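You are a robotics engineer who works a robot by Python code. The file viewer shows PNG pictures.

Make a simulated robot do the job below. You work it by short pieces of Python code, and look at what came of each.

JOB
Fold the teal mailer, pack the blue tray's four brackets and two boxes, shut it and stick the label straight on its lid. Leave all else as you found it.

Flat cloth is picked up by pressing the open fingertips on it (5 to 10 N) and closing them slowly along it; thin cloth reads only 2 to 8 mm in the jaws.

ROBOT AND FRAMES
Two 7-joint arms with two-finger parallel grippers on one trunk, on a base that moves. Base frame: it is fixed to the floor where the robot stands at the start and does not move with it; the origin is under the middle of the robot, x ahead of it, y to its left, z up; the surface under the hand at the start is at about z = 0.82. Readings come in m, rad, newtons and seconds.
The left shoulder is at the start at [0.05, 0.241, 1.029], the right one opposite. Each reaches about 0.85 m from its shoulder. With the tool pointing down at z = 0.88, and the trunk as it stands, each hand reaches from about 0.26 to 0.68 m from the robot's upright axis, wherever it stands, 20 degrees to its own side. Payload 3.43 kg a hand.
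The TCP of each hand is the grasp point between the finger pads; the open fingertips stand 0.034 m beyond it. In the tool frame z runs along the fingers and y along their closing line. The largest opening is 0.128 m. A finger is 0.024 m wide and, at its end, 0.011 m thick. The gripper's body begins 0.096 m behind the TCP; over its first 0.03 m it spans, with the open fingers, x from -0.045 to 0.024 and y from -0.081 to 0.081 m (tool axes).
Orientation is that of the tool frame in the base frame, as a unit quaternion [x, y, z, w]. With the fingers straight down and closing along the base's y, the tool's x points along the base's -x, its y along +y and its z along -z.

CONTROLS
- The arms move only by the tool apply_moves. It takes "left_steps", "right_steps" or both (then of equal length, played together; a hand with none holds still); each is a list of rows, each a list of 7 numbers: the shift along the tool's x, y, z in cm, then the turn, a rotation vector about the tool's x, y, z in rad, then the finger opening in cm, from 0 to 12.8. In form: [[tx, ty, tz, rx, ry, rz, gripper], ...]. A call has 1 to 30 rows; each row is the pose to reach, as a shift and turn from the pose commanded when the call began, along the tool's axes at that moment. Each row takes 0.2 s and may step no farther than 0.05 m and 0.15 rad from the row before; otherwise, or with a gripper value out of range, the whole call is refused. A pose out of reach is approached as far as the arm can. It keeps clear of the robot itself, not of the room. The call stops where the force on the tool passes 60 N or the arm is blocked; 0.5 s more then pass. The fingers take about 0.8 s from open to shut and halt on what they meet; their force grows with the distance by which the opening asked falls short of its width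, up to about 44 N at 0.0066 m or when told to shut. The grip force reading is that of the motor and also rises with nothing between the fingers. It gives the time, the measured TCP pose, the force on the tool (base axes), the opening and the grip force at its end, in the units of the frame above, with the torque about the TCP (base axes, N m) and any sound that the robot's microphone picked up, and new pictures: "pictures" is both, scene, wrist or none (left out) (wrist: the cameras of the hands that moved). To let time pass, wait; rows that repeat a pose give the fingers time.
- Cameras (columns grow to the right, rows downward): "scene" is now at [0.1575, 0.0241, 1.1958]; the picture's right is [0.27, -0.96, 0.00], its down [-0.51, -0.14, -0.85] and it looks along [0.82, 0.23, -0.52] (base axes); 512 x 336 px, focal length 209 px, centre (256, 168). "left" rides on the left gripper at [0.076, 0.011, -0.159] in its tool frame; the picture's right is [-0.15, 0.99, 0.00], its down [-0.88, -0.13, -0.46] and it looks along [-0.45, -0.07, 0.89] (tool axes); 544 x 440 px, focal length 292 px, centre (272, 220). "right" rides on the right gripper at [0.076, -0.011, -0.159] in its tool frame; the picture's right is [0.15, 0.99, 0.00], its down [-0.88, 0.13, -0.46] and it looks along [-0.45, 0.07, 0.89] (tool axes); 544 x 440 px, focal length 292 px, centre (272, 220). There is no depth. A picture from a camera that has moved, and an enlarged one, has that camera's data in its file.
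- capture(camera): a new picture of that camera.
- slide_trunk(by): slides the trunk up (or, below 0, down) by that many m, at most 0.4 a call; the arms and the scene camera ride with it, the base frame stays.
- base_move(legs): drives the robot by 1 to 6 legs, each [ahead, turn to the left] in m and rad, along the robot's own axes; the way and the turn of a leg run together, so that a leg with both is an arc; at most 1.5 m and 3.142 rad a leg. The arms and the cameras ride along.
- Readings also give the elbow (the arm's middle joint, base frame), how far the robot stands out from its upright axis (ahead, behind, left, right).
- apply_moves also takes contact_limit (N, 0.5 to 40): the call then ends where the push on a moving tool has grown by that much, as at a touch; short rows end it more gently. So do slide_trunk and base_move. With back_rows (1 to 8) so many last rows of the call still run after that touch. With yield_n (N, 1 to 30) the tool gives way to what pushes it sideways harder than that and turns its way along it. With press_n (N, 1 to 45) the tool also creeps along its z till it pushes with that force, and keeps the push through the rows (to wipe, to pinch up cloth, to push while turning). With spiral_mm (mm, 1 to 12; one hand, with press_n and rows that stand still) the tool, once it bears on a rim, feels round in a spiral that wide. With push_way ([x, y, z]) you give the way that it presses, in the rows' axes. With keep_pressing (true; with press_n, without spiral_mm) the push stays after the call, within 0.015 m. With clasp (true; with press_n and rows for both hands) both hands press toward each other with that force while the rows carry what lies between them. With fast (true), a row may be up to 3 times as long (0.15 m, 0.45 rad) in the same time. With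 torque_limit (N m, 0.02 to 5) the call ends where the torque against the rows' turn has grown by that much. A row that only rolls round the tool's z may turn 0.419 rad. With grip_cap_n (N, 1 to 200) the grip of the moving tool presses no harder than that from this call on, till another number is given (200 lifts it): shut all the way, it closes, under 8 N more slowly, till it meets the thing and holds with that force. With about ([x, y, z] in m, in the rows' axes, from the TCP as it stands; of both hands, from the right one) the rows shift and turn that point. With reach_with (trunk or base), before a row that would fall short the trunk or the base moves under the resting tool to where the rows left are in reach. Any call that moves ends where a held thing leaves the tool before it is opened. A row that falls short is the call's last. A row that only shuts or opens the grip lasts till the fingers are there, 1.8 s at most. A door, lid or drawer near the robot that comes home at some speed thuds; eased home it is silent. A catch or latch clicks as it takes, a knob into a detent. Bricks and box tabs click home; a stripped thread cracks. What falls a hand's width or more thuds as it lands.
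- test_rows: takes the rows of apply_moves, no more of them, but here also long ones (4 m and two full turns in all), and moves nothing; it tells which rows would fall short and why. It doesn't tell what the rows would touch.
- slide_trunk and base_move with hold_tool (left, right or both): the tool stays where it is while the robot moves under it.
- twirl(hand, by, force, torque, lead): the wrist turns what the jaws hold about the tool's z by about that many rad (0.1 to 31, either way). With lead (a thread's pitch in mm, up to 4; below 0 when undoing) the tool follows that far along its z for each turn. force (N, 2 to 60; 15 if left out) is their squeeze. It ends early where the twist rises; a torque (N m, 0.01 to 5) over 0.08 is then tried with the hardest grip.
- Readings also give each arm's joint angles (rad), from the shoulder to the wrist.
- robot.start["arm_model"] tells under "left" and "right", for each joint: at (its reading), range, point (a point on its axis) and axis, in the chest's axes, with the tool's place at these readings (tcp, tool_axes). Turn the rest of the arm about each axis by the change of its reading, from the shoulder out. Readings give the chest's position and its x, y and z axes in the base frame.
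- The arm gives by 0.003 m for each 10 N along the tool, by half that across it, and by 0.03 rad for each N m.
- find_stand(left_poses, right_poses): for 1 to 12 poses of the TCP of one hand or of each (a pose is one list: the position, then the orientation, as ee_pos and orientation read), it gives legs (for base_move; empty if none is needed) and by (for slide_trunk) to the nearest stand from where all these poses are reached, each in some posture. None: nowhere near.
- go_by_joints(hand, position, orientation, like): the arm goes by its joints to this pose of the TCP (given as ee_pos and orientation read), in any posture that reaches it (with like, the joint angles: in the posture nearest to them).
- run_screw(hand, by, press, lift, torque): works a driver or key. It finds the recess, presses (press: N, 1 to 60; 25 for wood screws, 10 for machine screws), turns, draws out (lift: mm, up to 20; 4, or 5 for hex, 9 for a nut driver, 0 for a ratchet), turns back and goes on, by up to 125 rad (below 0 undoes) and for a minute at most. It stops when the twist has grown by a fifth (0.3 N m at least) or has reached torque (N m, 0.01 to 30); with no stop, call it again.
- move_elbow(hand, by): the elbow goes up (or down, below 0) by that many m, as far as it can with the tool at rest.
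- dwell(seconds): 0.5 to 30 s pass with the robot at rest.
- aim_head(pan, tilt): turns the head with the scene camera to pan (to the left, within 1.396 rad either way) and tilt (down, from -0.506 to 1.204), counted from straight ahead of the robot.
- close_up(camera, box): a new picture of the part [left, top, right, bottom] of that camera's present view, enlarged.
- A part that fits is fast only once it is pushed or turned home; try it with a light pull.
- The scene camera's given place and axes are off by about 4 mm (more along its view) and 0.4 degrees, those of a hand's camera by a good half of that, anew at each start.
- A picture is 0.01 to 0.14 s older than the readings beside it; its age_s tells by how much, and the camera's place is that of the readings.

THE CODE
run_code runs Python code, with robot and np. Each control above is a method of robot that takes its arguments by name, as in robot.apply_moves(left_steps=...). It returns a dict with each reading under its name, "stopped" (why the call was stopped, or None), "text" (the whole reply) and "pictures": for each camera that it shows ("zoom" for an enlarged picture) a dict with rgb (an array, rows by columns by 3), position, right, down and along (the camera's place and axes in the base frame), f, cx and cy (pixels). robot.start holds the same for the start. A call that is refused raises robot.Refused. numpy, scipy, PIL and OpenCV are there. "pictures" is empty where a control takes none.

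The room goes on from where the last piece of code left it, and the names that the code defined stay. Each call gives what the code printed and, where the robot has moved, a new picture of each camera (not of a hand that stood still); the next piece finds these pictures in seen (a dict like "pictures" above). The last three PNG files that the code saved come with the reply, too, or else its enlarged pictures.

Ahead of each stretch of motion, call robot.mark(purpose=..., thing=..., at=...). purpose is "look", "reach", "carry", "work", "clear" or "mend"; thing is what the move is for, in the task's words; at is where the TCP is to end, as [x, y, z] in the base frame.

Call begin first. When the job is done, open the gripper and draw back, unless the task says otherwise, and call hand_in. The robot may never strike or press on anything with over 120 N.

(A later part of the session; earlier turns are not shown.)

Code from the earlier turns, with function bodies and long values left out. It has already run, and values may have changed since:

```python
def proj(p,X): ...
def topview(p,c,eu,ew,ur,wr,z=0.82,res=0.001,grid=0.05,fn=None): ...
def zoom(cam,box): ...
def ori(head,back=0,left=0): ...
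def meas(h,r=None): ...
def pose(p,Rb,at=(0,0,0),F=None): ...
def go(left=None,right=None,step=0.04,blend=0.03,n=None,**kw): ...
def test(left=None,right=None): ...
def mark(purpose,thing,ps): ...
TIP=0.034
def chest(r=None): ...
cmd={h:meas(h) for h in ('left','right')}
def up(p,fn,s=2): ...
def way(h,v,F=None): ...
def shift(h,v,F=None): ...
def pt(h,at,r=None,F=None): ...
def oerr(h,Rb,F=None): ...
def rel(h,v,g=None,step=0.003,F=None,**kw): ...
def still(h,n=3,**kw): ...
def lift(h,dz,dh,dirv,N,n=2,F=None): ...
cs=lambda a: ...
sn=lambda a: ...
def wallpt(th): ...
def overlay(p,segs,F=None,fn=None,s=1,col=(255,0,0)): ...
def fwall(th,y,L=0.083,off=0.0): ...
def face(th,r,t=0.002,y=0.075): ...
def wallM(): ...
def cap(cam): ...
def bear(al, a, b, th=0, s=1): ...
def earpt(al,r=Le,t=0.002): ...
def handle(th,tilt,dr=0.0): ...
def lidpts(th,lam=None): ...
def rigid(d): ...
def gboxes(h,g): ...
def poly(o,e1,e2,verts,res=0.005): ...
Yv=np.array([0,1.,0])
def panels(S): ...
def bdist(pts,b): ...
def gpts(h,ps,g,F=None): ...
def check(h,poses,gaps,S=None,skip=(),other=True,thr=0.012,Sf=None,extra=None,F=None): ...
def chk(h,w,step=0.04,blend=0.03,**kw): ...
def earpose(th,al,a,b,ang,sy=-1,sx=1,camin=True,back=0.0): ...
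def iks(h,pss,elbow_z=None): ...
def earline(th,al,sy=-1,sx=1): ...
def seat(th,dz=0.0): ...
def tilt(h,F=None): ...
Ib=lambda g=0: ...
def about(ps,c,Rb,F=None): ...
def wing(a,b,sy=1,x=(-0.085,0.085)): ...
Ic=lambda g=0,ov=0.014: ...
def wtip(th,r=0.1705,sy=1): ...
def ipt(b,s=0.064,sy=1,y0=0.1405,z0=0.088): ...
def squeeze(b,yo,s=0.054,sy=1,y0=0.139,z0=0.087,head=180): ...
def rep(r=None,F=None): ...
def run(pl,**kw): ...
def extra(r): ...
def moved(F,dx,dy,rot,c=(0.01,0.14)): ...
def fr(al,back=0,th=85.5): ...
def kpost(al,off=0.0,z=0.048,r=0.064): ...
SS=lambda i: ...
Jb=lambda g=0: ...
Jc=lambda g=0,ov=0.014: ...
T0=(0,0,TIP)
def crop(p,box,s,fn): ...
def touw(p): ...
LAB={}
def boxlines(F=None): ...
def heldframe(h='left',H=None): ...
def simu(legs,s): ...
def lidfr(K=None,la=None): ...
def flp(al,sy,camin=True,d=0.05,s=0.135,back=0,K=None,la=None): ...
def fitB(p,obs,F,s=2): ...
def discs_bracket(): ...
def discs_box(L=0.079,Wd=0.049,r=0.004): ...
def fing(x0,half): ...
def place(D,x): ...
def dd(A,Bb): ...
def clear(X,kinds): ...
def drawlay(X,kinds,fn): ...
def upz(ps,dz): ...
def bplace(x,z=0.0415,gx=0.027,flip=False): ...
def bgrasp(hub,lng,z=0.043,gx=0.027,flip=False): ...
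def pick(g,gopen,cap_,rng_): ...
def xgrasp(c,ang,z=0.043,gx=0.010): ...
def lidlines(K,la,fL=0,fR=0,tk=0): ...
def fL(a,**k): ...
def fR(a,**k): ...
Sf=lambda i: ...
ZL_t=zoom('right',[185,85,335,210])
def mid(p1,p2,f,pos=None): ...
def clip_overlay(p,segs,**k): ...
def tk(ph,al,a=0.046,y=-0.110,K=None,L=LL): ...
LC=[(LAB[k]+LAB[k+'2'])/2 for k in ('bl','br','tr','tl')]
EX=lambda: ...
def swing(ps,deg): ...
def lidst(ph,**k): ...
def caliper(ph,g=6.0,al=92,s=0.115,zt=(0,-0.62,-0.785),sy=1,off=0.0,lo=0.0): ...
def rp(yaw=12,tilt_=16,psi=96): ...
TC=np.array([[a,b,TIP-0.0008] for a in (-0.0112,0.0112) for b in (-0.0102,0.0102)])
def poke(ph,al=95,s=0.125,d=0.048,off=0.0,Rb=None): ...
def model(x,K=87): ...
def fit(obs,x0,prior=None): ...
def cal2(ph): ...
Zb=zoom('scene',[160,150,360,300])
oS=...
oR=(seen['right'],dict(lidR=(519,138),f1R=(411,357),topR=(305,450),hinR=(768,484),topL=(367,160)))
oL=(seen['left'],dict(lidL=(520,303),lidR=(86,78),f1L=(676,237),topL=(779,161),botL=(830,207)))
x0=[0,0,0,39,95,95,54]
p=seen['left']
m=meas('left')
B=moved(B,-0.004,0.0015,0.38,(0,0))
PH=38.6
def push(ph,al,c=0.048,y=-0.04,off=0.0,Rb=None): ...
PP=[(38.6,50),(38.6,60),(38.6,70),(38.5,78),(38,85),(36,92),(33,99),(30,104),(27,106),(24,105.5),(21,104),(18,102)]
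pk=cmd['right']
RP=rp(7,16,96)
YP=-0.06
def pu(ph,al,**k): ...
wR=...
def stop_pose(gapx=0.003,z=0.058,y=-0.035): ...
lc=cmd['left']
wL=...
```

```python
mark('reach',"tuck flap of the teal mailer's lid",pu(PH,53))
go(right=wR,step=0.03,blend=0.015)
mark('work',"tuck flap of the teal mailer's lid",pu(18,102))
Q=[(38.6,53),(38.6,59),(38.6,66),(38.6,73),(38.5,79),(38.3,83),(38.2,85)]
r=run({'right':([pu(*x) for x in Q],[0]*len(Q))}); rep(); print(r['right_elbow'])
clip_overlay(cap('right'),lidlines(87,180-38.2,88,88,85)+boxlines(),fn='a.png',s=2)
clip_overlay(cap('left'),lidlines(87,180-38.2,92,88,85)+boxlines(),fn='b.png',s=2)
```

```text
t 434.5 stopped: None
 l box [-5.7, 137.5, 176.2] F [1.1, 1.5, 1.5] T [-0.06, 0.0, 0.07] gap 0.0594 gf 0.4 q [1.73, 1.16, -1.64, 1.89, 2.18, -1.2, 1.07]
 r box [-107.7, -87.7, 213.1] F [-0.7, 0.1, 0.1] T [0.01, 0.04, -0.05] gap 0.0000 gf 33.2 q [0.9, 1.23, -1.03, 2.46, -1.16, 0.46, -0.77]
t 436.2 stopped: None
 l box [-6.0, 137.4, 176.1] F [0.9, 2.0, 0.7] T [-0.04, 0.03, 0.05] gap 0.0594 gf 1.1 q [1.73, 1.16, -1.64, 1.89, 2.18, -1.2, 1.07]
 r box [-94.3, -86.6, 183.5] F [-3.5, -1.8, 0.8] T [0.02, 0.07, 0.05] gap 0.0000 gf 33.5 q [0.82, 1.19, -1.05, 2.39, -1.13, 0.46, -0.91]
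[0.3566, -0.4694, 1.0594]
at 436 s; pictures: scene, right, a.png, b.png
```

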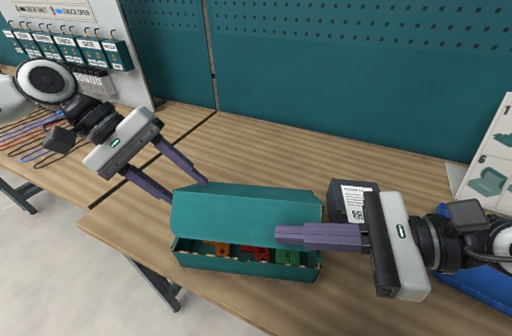

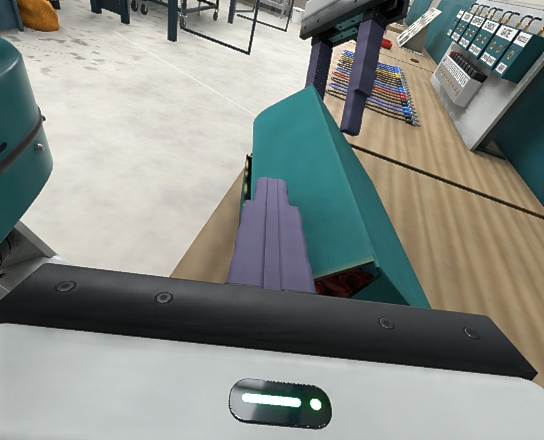

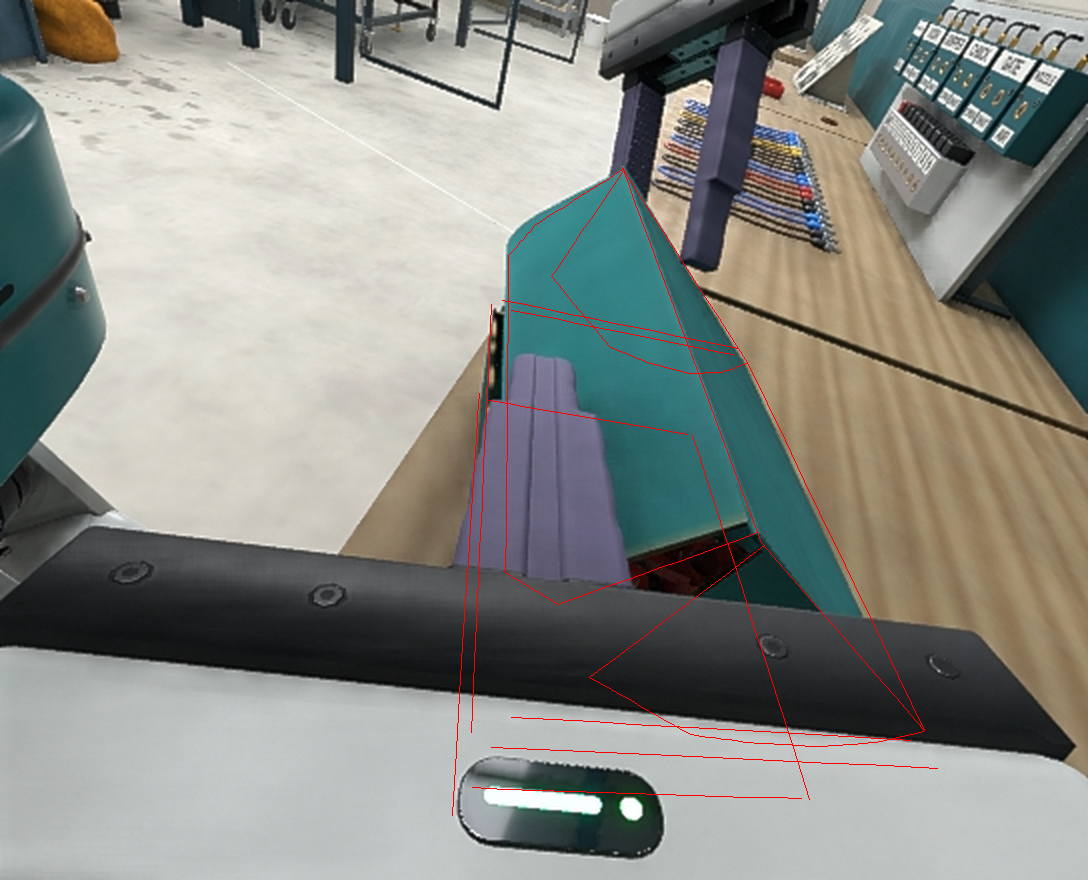

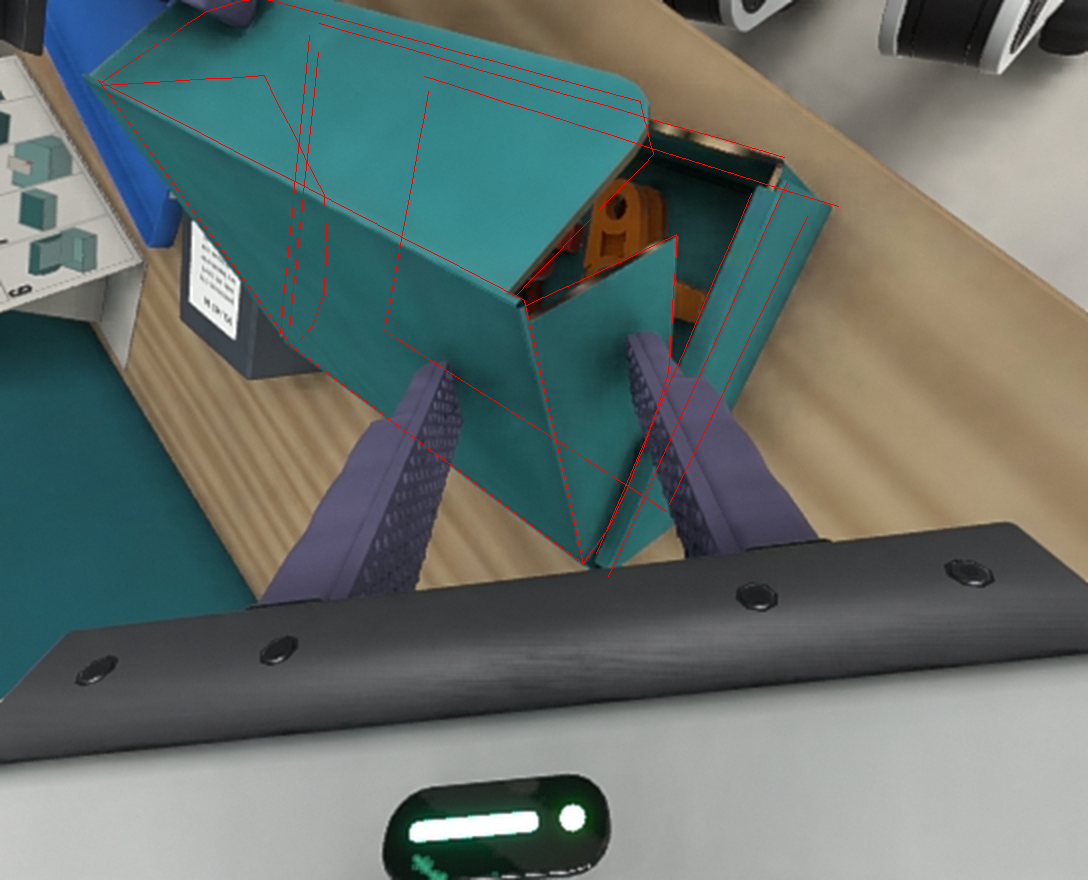

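```python
cmd['left']=(meas('left')[0],cmd['left'][1])
mark('reach',"teal mailer's back wall",stop_pose())
go(left=wL,step=0.04,blend=0.02)
clip_overlay(cap('right'),lidlines(87,180-38.2,88,88,85)+boxlines(),fn='a.png',s=2)
clip_overlay(cap('left'),lidlines(87,180-38.2,88,88,85)+boxlines(),fn='b.png',s=2)
```

```text
t 439.3 stopped: None
 l box [120.4, -35.9, 90.6] F [0.1, 0.0, -0.1] T [0.01, 0.0, 0.01] gap 0.0893 gf 0.1 q [1.72, 0.07, -1.83, 1.06, 1.83, -1.43, 0.94]
 r box [-93.7, -85.8, 183.9] F [-1.5, 1.9, 1.9] T [0.08, -0.0, 0.06] gap 0.0000 gf 33.8 q [0.82, 1.19, -1.05, 2.39, -1.13, 0.46, -0.91]
at 439 s; pictures: scene, left, a.png, b.png
```

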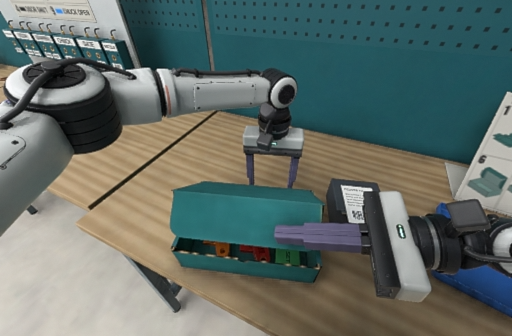

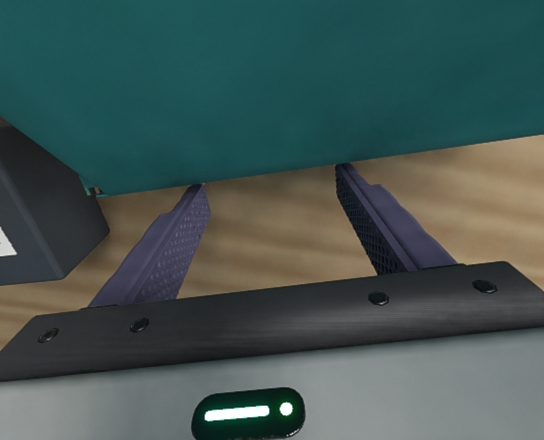

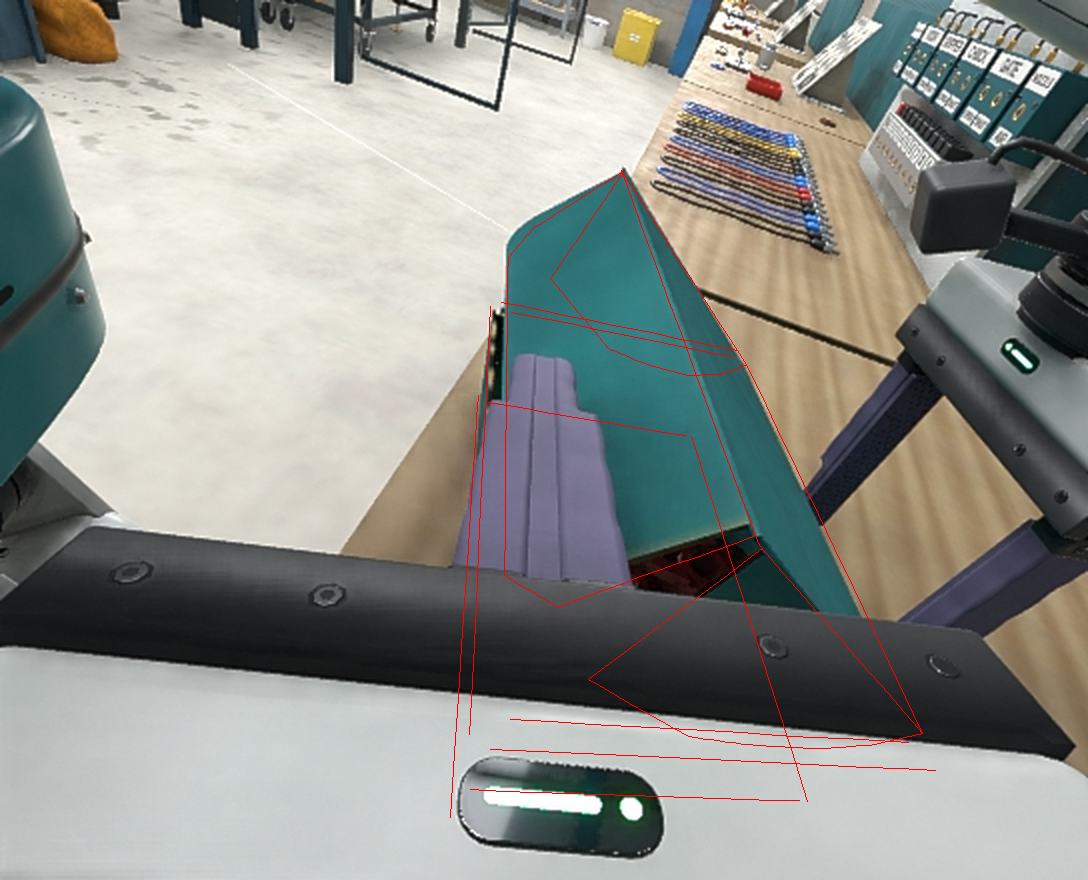

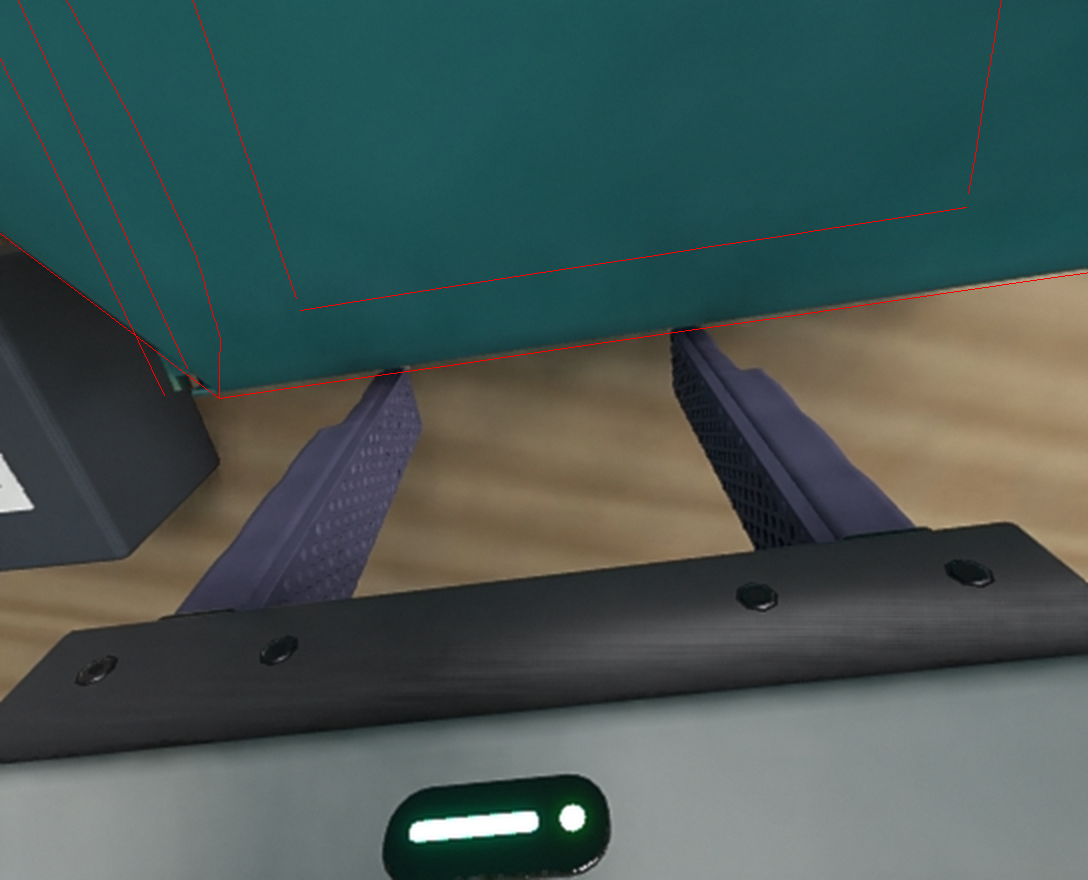

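```python
cmd['left']=(meas('left')[0],cmd['left'][1])
rel('left',[-0.0108,0,0],step=0.005)
mark('work',"tuck flap of the teal mailer's lid",pu(18,102))
Q=[(37.5,88),(36.2,93),(34.5,98),(32.5,102),(30.5,105),(29,106.5),(28.5,107)]
r=run({'right':([pu(*x) for x in Q],[0]*len(Q))}); rep(); print(r['right_elbow'])
clip_overlay(cap('right'),lidlines(87,180-28.5,88,88,107)+boxlines(),fn='a.png',s=2)
up(zoom('scene',[160,200,335,290]),'c.png',2)
```

```text
t 440.1 stopped: None
 l box [110.8, -36.5, 90.1] F [2.7, 0.3, -1.6] T [-0.08, -0.03, -0.04] gap 0.0893 gf 0.0 q [1.73, 0.1, -1.83, 1.13, 1.82, -1.42, 0.98]
 r box [-93.6, -85.9, 183.7] F [-1.9, 1.5, 1.1] T [0.1, -0.03, 0.07] gap 0.0000 gf 33.0 q [0.81, 1.19, -1.05, 2.39, -1.13, 0.46, -0.91]
t 441.8 stopped: None
 l box [110.8, -36.5, 90.2] F [3.4, -0.2, -1.8] T [-0.01, -0.05, -0.01] gap 0.0893 gf 0.0 q [1.73, 0.1, -1.83, 1.13, 1.82, -1.42, 0.98]
 r box [-90.3, -87.1, 143.4] F [-3.6, 0.4, 3.3] T [0.1, -0.0, 0.1] gap 0.0000 gf 33.4 q [0.7, 1.16, -1.06, 2.32, -1.11, 0.45, -1.07]
[0.3525, -0.4651, 1.0414]
at 442 s; pictures: scene, right, left, a.png, c.png
```

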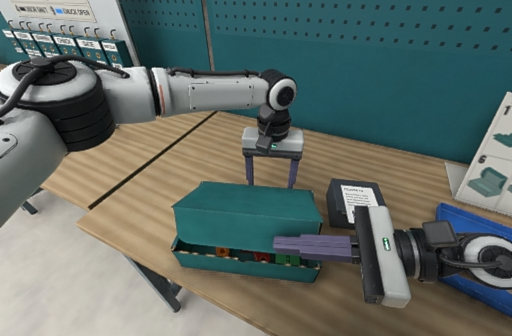

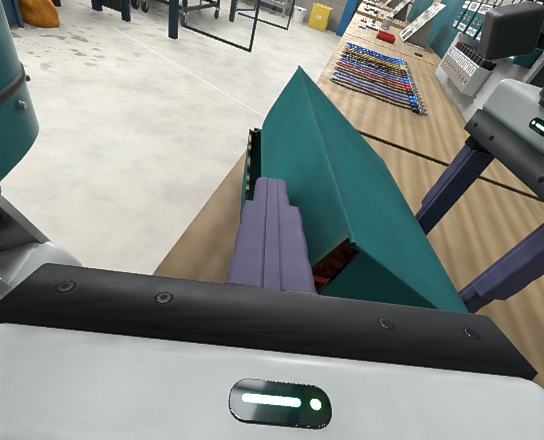

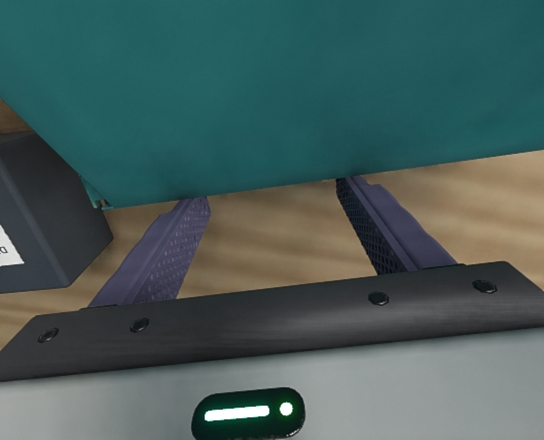

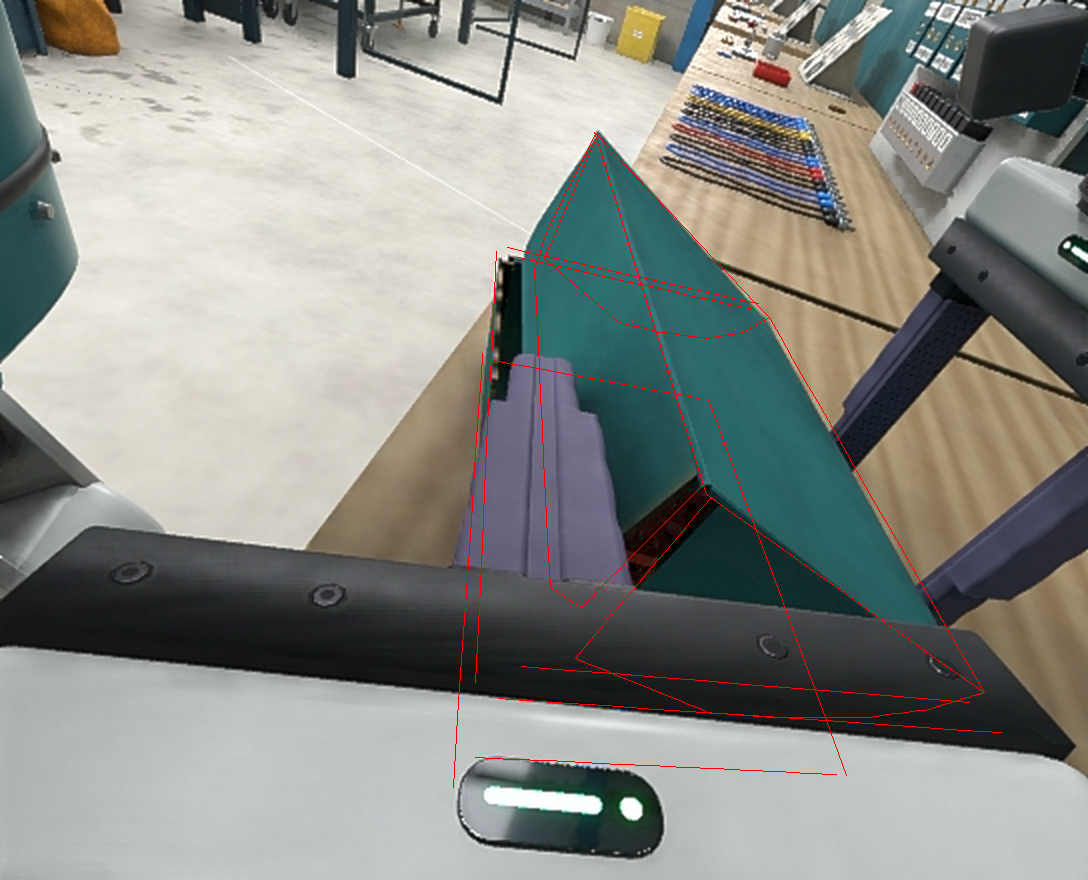

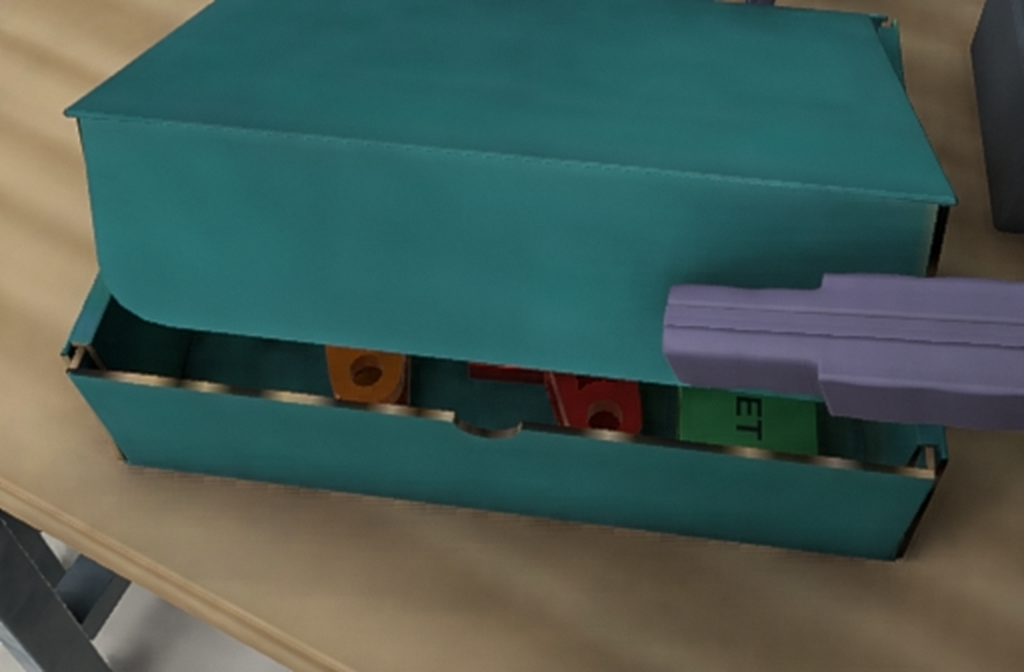

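```python
Q=[(27,107.3),(25,107.2),(23,106.5),(21,105.3),(19,104),(17.5,103)]
r=run({'right':([pu(*x) for x in Q],[0]*len(Q))},contact_limit=8); rep(); print(r['right_elbow'])
clip_overlay(cap('right'),lidlines(87,180-17.5,88,88,100)+boxlines(),fn='a.png',s=2)
up(zoom('scene',[160,200,335,290]),'c.png',2)
```

```text
t 443.6 stopped: None
 l box [110.8, -36.5, 90.2] F [2.1, 0.2, -0.5] T [-0.03, -0.05, -0.03] gap 0.0893 gf 0.1 q [1.73, 0.1, -1.83, 1.13, 1.82, -1.42, 0.98]
 r box [-97.2, -87.9, 113.0] F [-2.5, 1.5, 0.6] T [0.1, 0.03, 0.11] gap 0.0000 gf 32.9 q [0.6, 1.14, -1.07, 2.29, -1.09, 0.43, -1.2]
[0.3454, -0.4618, 1.0256]
at 444 s; pictures: scene, right, a.png, c.png
```

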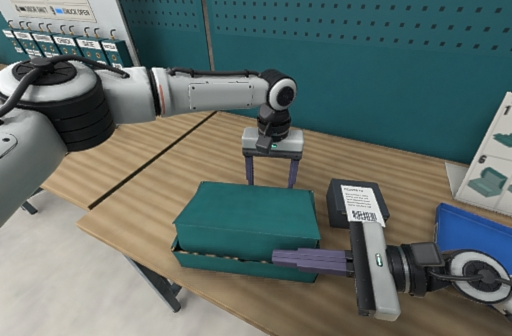

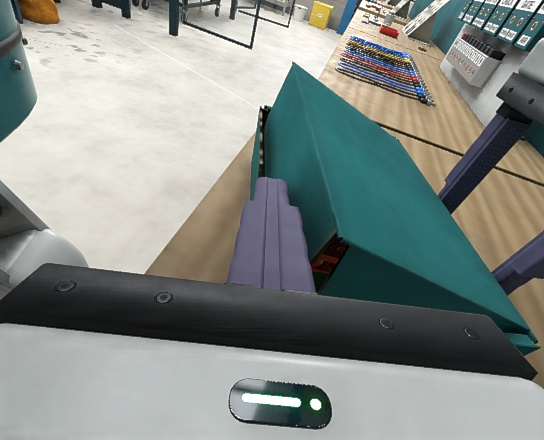

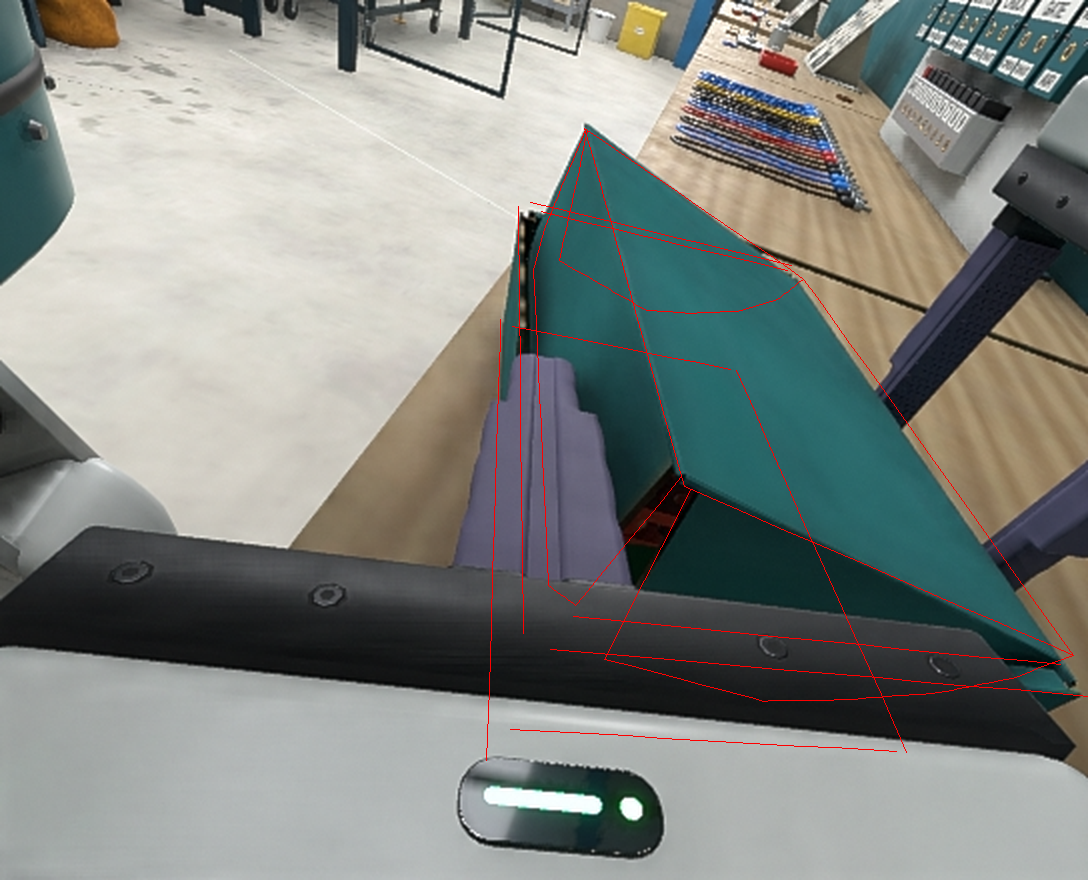

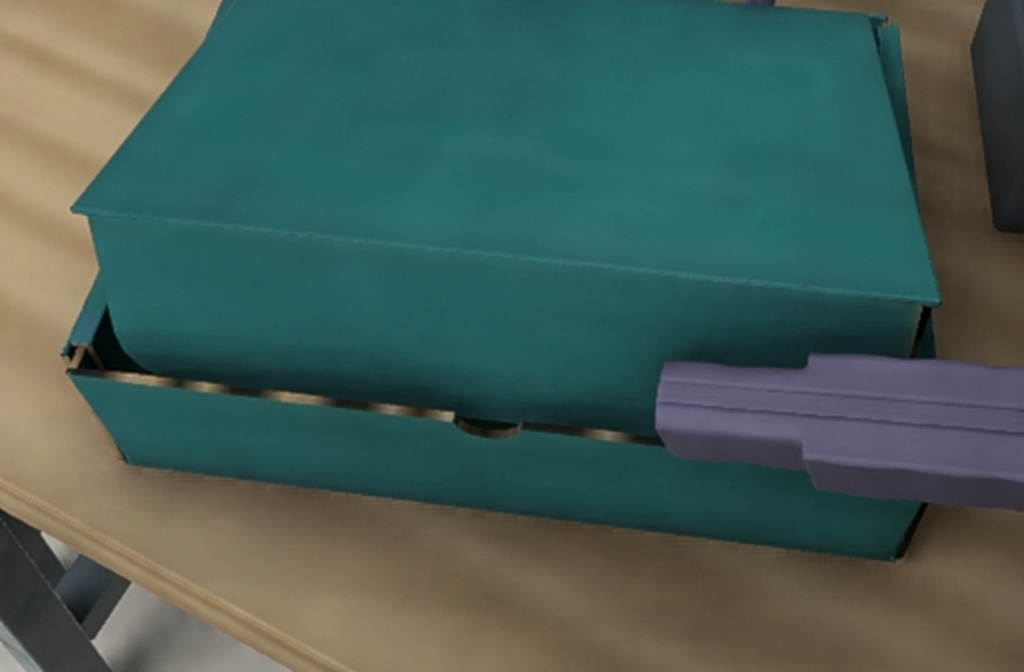

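```python
cmd['left']=(meas('left')[0],cmd['left'][1]); cmd['right']=(meas('right')[0],cmd['right'][1])
def onlid(ph,s=0.15,off=0.0,y=0.0):
    o,eb,n=lidfr(None,180-ph); return pose(o+s*eb-n*(0.002+off)+y*Yv,ori(180),(0.0112,0,TIP))
wL=[(pose([0.114,-0.033,0.125],ori(180),T0),9),(pose([0.03,-0.01,0.152],ori(180),T0),9),(onlid(17.5,off=0.012),9),(onlid(17.5,off=0.001),9)]
chk('left',wL,S=lidst(17.5,fL=88,fR=88,tuck=100),thr=0.03,blend=0.015)
mark('reach',"teal mailer's lid",onlid(17.5))
go(left=wL,step=0.035,blend=0.015)
clip_overlay(cap('right'),lidlines(87,180-17.5,88,88,100)+boxlines(),fn='a.png',s=2)
```

```text
left 14 rows; near: {'K/f+': (0.0034, 0), 'K/f-': (0.0034, 0), 'K/F+': (0.0159, 0), 'K/F-': (0.0159, 0), 'lid/f+': (0.003, 13), 'lid/f-': (0.003, 13), 'lid/F+': (0.0149, 0), 'lid/F-': (0.0149, 0), 'tuck/f+': (0.0268, 13), 'tuck/f-': (0.0268, 13)}
t 445.7 stopped: None
 l box [-37.6, 1.6, 172.3] F [3.4, 0.2, 2.8] T [0.04, -0.08, -0.03] gap 0.0893 gf 0.0 q [1.98, 0.4, -1.75, 1.86, 1.92, -1.45, 1.39]
 r box [-96.3, -86.7, 112.0] F [-1.1, -0.3, -1.0] T [-0.01, -0.0, 0.03] gap 0.0000 gf 33.0 q [0.6, 1.14, -1.07, 2.29, -1.1, 0.42, -1.2]
at 446 s; pictures: scene, left, a.png
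```

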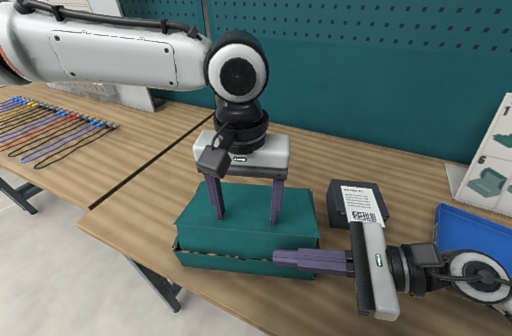

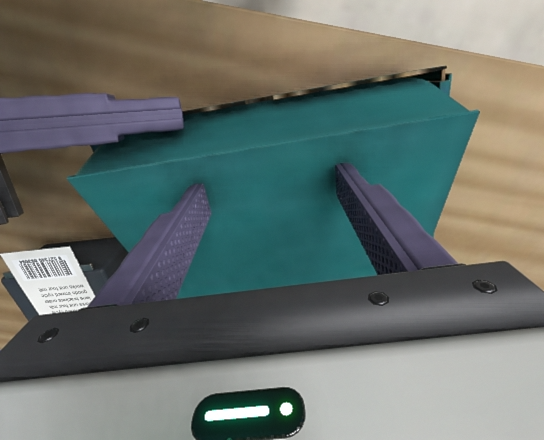

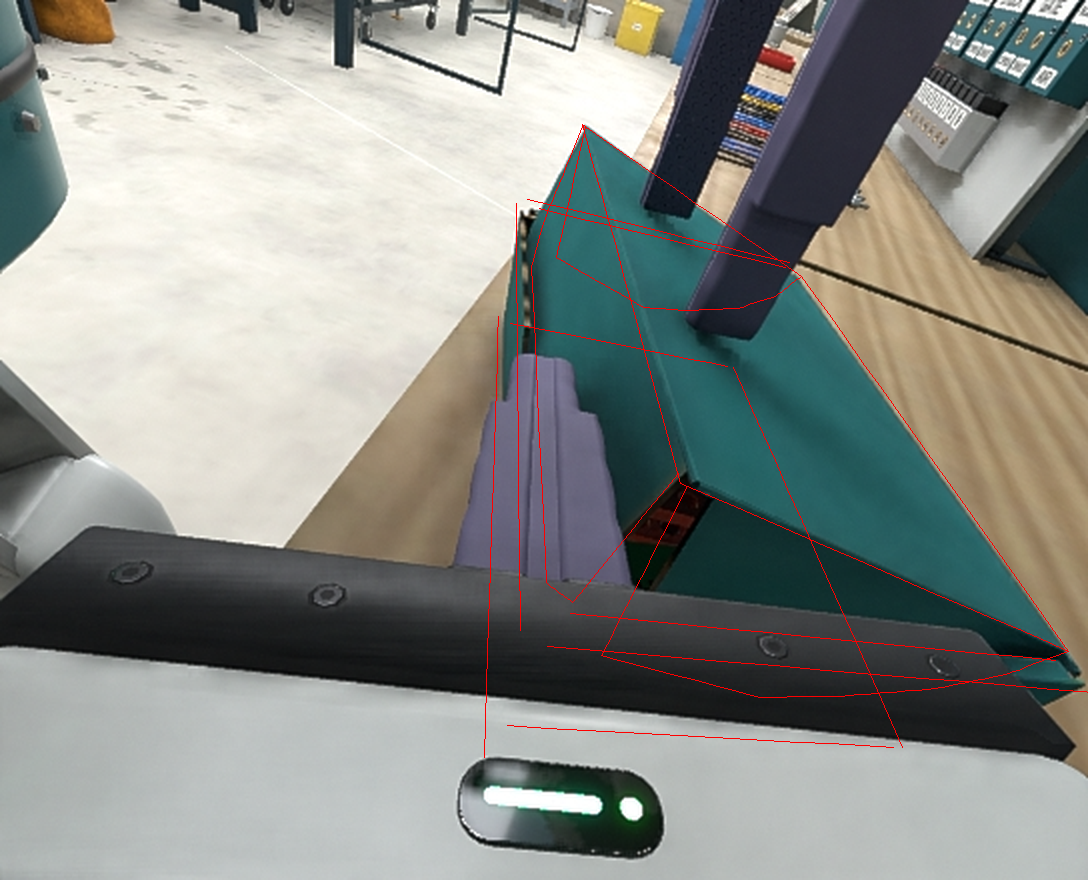

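```python
c0=cmd['right']; mark('clear',"tuck flap of the teal mailer's lid",shift('right',[-0.03,-0.10,0.03]))
go(right=[(shift('right',[-0.018,-0.005,0.004]),0),(shift('right',[-0.035,-0.11,0.035]),0)],step=0.035,blend=0.01)
PS_=[16,13.5,11,8.5,6,4,2,0.5,-1]
mark('work',"teal mailer's lid",onlid(0))
l0=cmd['left']; dl=l0[0]-onlid(17.5)[0]; dl[2]=0
r=run({'left':([(onlid(p_)[0]+dl,l0[1]) for p_ in PS_],[9]*len(PS_))},contact_limit=9); rep(); print(pt('left',T0))
up(zoom('scene',[160,175,335,290]),'c.png',2)
```

```text
t 447.1 stopped: None
 l box [-38.2, 1.9, 169.2] F [2.3, 0.2, 1.8] T [0.02, -0.04, 0.0] gap 0.0893 gf 0.1 q [1.98, 0.4, -1.75, 1.86, 1.92, -1.45, 1.39]
 r box [-130.5, -198.7, 146.6] F [0.6, -0.0, -0.4] T [0.04, 0.01, 0.01] gap 0.0000 gf 33.4 q [0.24, 1.68, -0.75, 2.35, -0.18, 0.62, -2.05]
t 449.5 stopped: None
 l box [-45.7, -0.4, 119.9] F [-1.2, -0.9, 0.5] T [0.06, 0.09, 0.07] gap 0.0893 gf 0.1 q [1.89, 0.39, -1.81, 1.92, 1.82, -1.37, 1.44]
 r box [-130.7, -198.5, 146.4] F [0.5, 0.1, 0.6] T [0.03, 0.03, 0.01] gap 0.0000 gf 33.1 q [0.24, 1.67, -0.76, 2.35, -0.18, 0.62, -2.05]
[-45.7  -0.6  85.9]
at 450 s; pictures: scene, right, left, c.png
```

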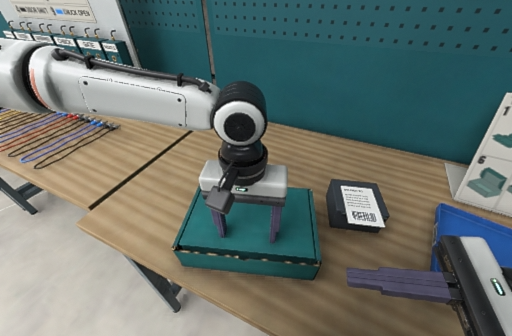

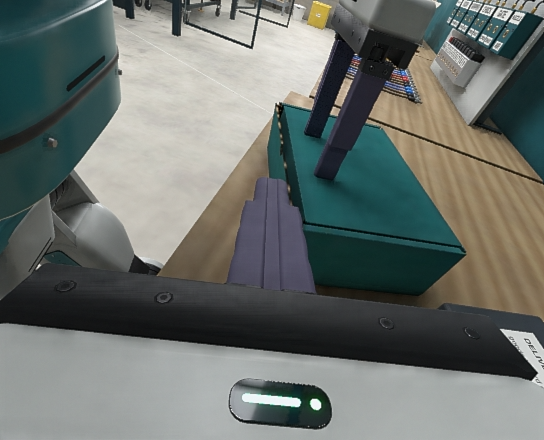

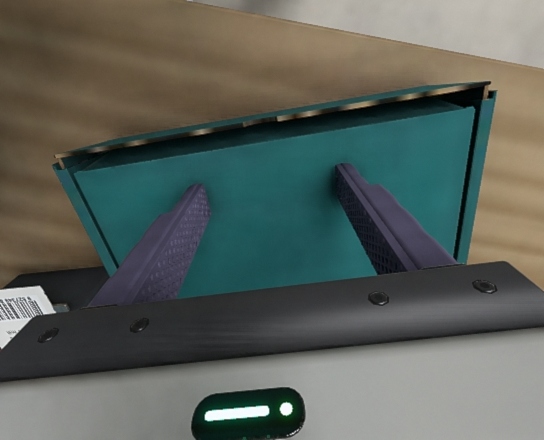

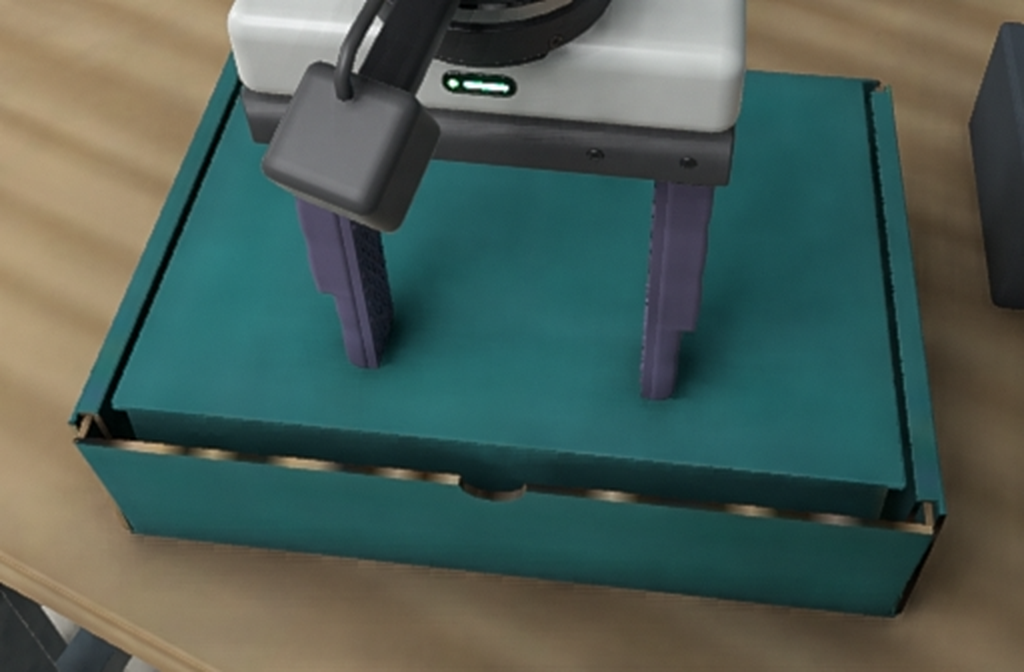

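```python
cmd['left']=(meas('left')[0],cmd['left'][1])
rel('left',[0,0,-0.005],step=0.0015,contact_limit=5); print(pt('left',T0))
last=robot.dwell(seconds=2.5); rep()
```

```text
t 450.9 stopped: None
 l box [-45.4, 0.1, 116.6] F [-0.7, -0.4, 3.6] T [0.12, -0.07, 0.04] gap 0.0893 gf 0.0 q [1.89, 0.39, -1.82, 1.92, 1.81, -1.36, 1.45]
 r box [-130.7, -198.5, 146.4] F [-0.2, 0.1, 0.6] T [0.01, 0.0, -0.01] gap 0.0000 gf 33.2 q [0.24, 1.67, -0.76, 2.35, -0.18, 0.62, -2.05]
[-45.3   0.   82.6]
t 453.4 stopped: None
 l box [-45.4, 0.1, 116.6] F [0.6, -0.7, 2.3] T [0.12, -0.05, -0.01] gap 0.0893 gf 0.0 q [1.89, 0.39, -1.82, 1.92, 1.81, -1.36, 1.45]
 r box [-130.7, -198.5, 146.4] F [0.3, 0.1, 0.3] T [-0.01, -0.02, 0.02] gap 0.0000 gf 33.0 q [0.24, 1.67, -0.76, 2.35, -0.18, 0.62, -2.05]
at 453 s; pictures: scene, left
```

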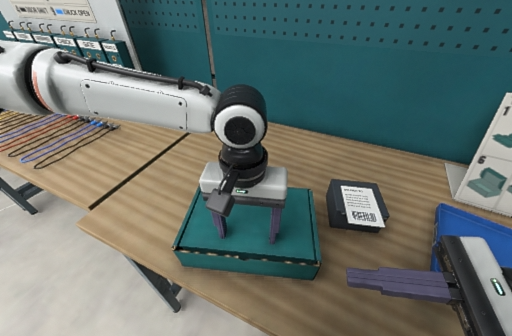

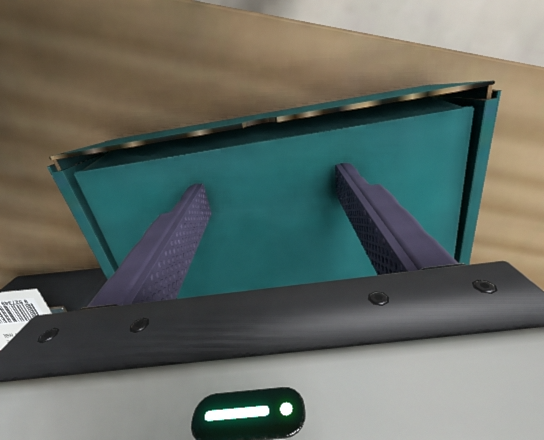

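```python
cmd['left']=(meas('left')[0],cmd['left'][1])
tl=pose([0.0,0.13,0.20],ori(180),T0)
mark('clear',"teal mailer's lid",tl)
go(left=[(shift('left',[0,0,0.04]),9),(tl,3.6)],step=0.035,blend=0.02)
PS5=cap('scene'); ZF=zoom('scene',[160,175,335,290]); up(ZF,'c.png',2)
PR5=cap('right'); up(zoom('right',[255,90,475,300]),'a.png',2)
```

```text
t 455.3 stopped: None
 l box [0.7, 131.8, 231.7] F [-0.0, -0.7, 0.1] T [-0.04, 0.05, 0.0] gap 0.0447 gf 0.1 q [2.06, 0.73, -1.73, 1.8, 1.96, -1.65, 1.04]
 r box [-130.5, -198.5, 146.4] F [0.3, -0.2, 0.6] T [0.0, 0.0, 0.02] gap 0.0000 gf 33.8 q [0.24, 1.67, -0.75, 2.35, -0.18, 0.62, -2.05]
at 455 s; pictures: scene, left, c.png, a.png
```

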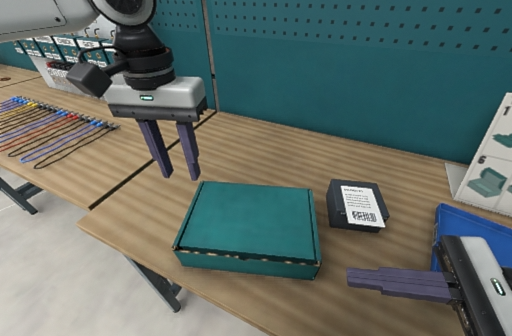

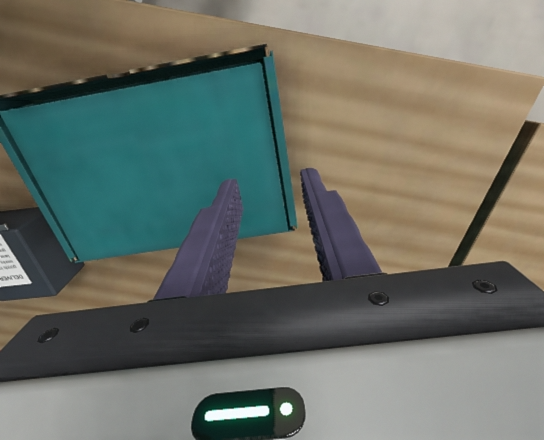

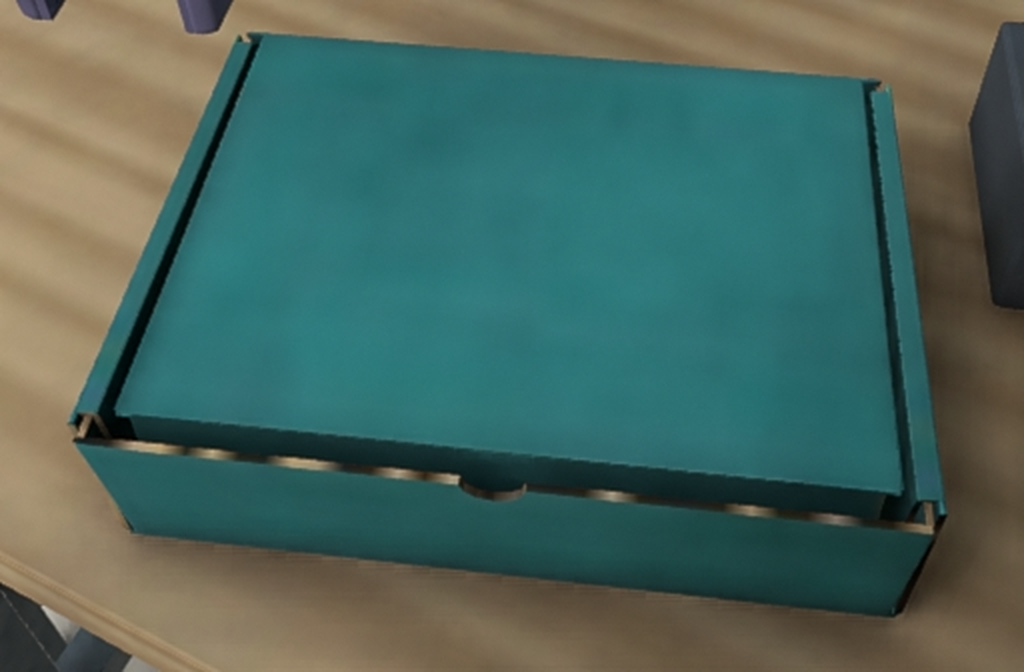

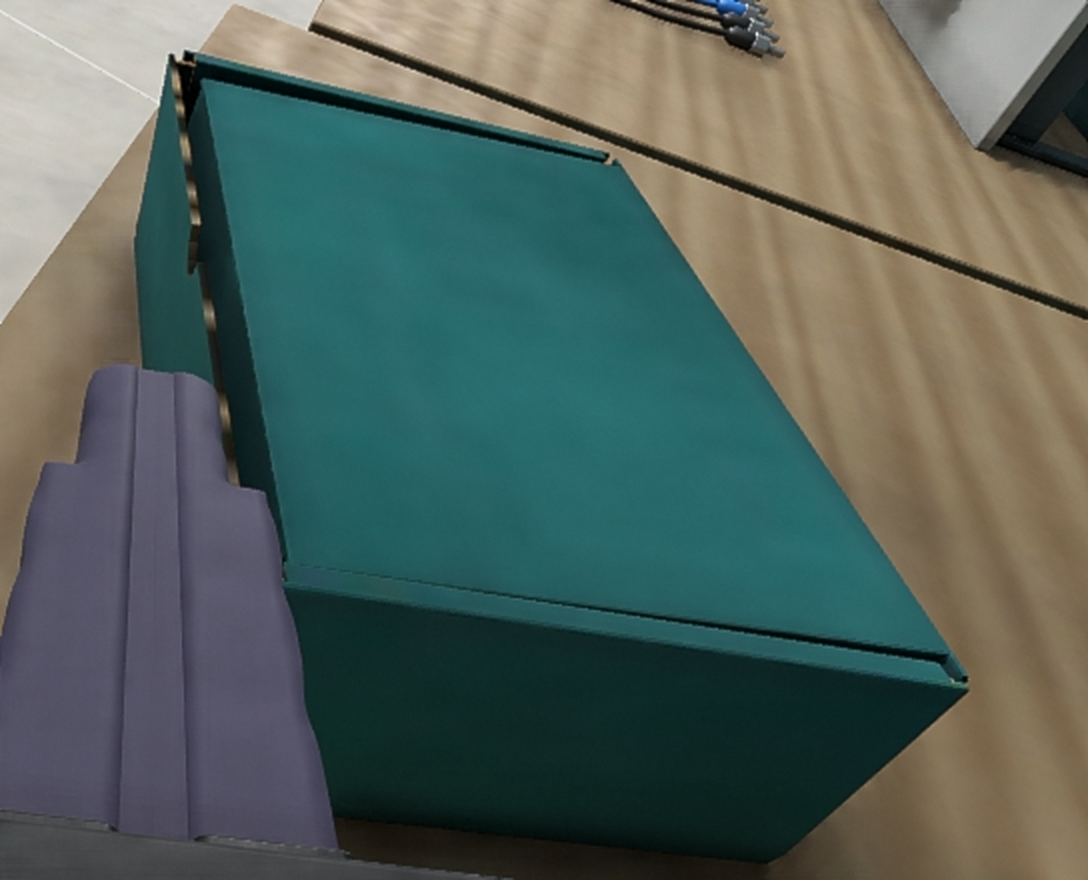

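```python
PL5=cap('left')
topview(ZL_t,B.o,B.R[:,0],B.R[:,1],(-0.02,0.16),(-0.34,-0.17),z=0.82+0.079,res=0.0002,grid=0.02,fn='a.png')
topview(PL5,B.o,B.R[:,0],B.R[:,1],(-0.12,0.12),(-0.17,0.17),z=0.82+0.085,res=0.00035,grid=0.02,fn='b.png')
topview(ZF,B.o,B.R[:,0],B.R[:,1],(-0.12,0.12),(-0.17,0.17),z=0.82+0.085,res=0.00035,grid=0.02,fn='c.png')
print([B.inv(x).round(4) for x in LC]); print([B.inv(LAB[k+'2']).round(4) for k in ('bl','br','tr','tl')])
```

```text
[array([ 0.0193, -0.2188,  0.0771]), array([ 0.0163, -0.2947,  0.0784]), array([ 0.1286, -0.2975,  0.0807]), array([ 0.1313, -0.2214,  0.0799])]
[array([ 0.0202, -0.2186,  0.0773]), array([ 0.0167, -0.2934,  0.0789]), array([ 0.1284, -0.2968,  0.0811]), array([ 0.1319, -0.2222,  0.0795])]
at 455 s; pictures: a.png, b.png, c.png
```

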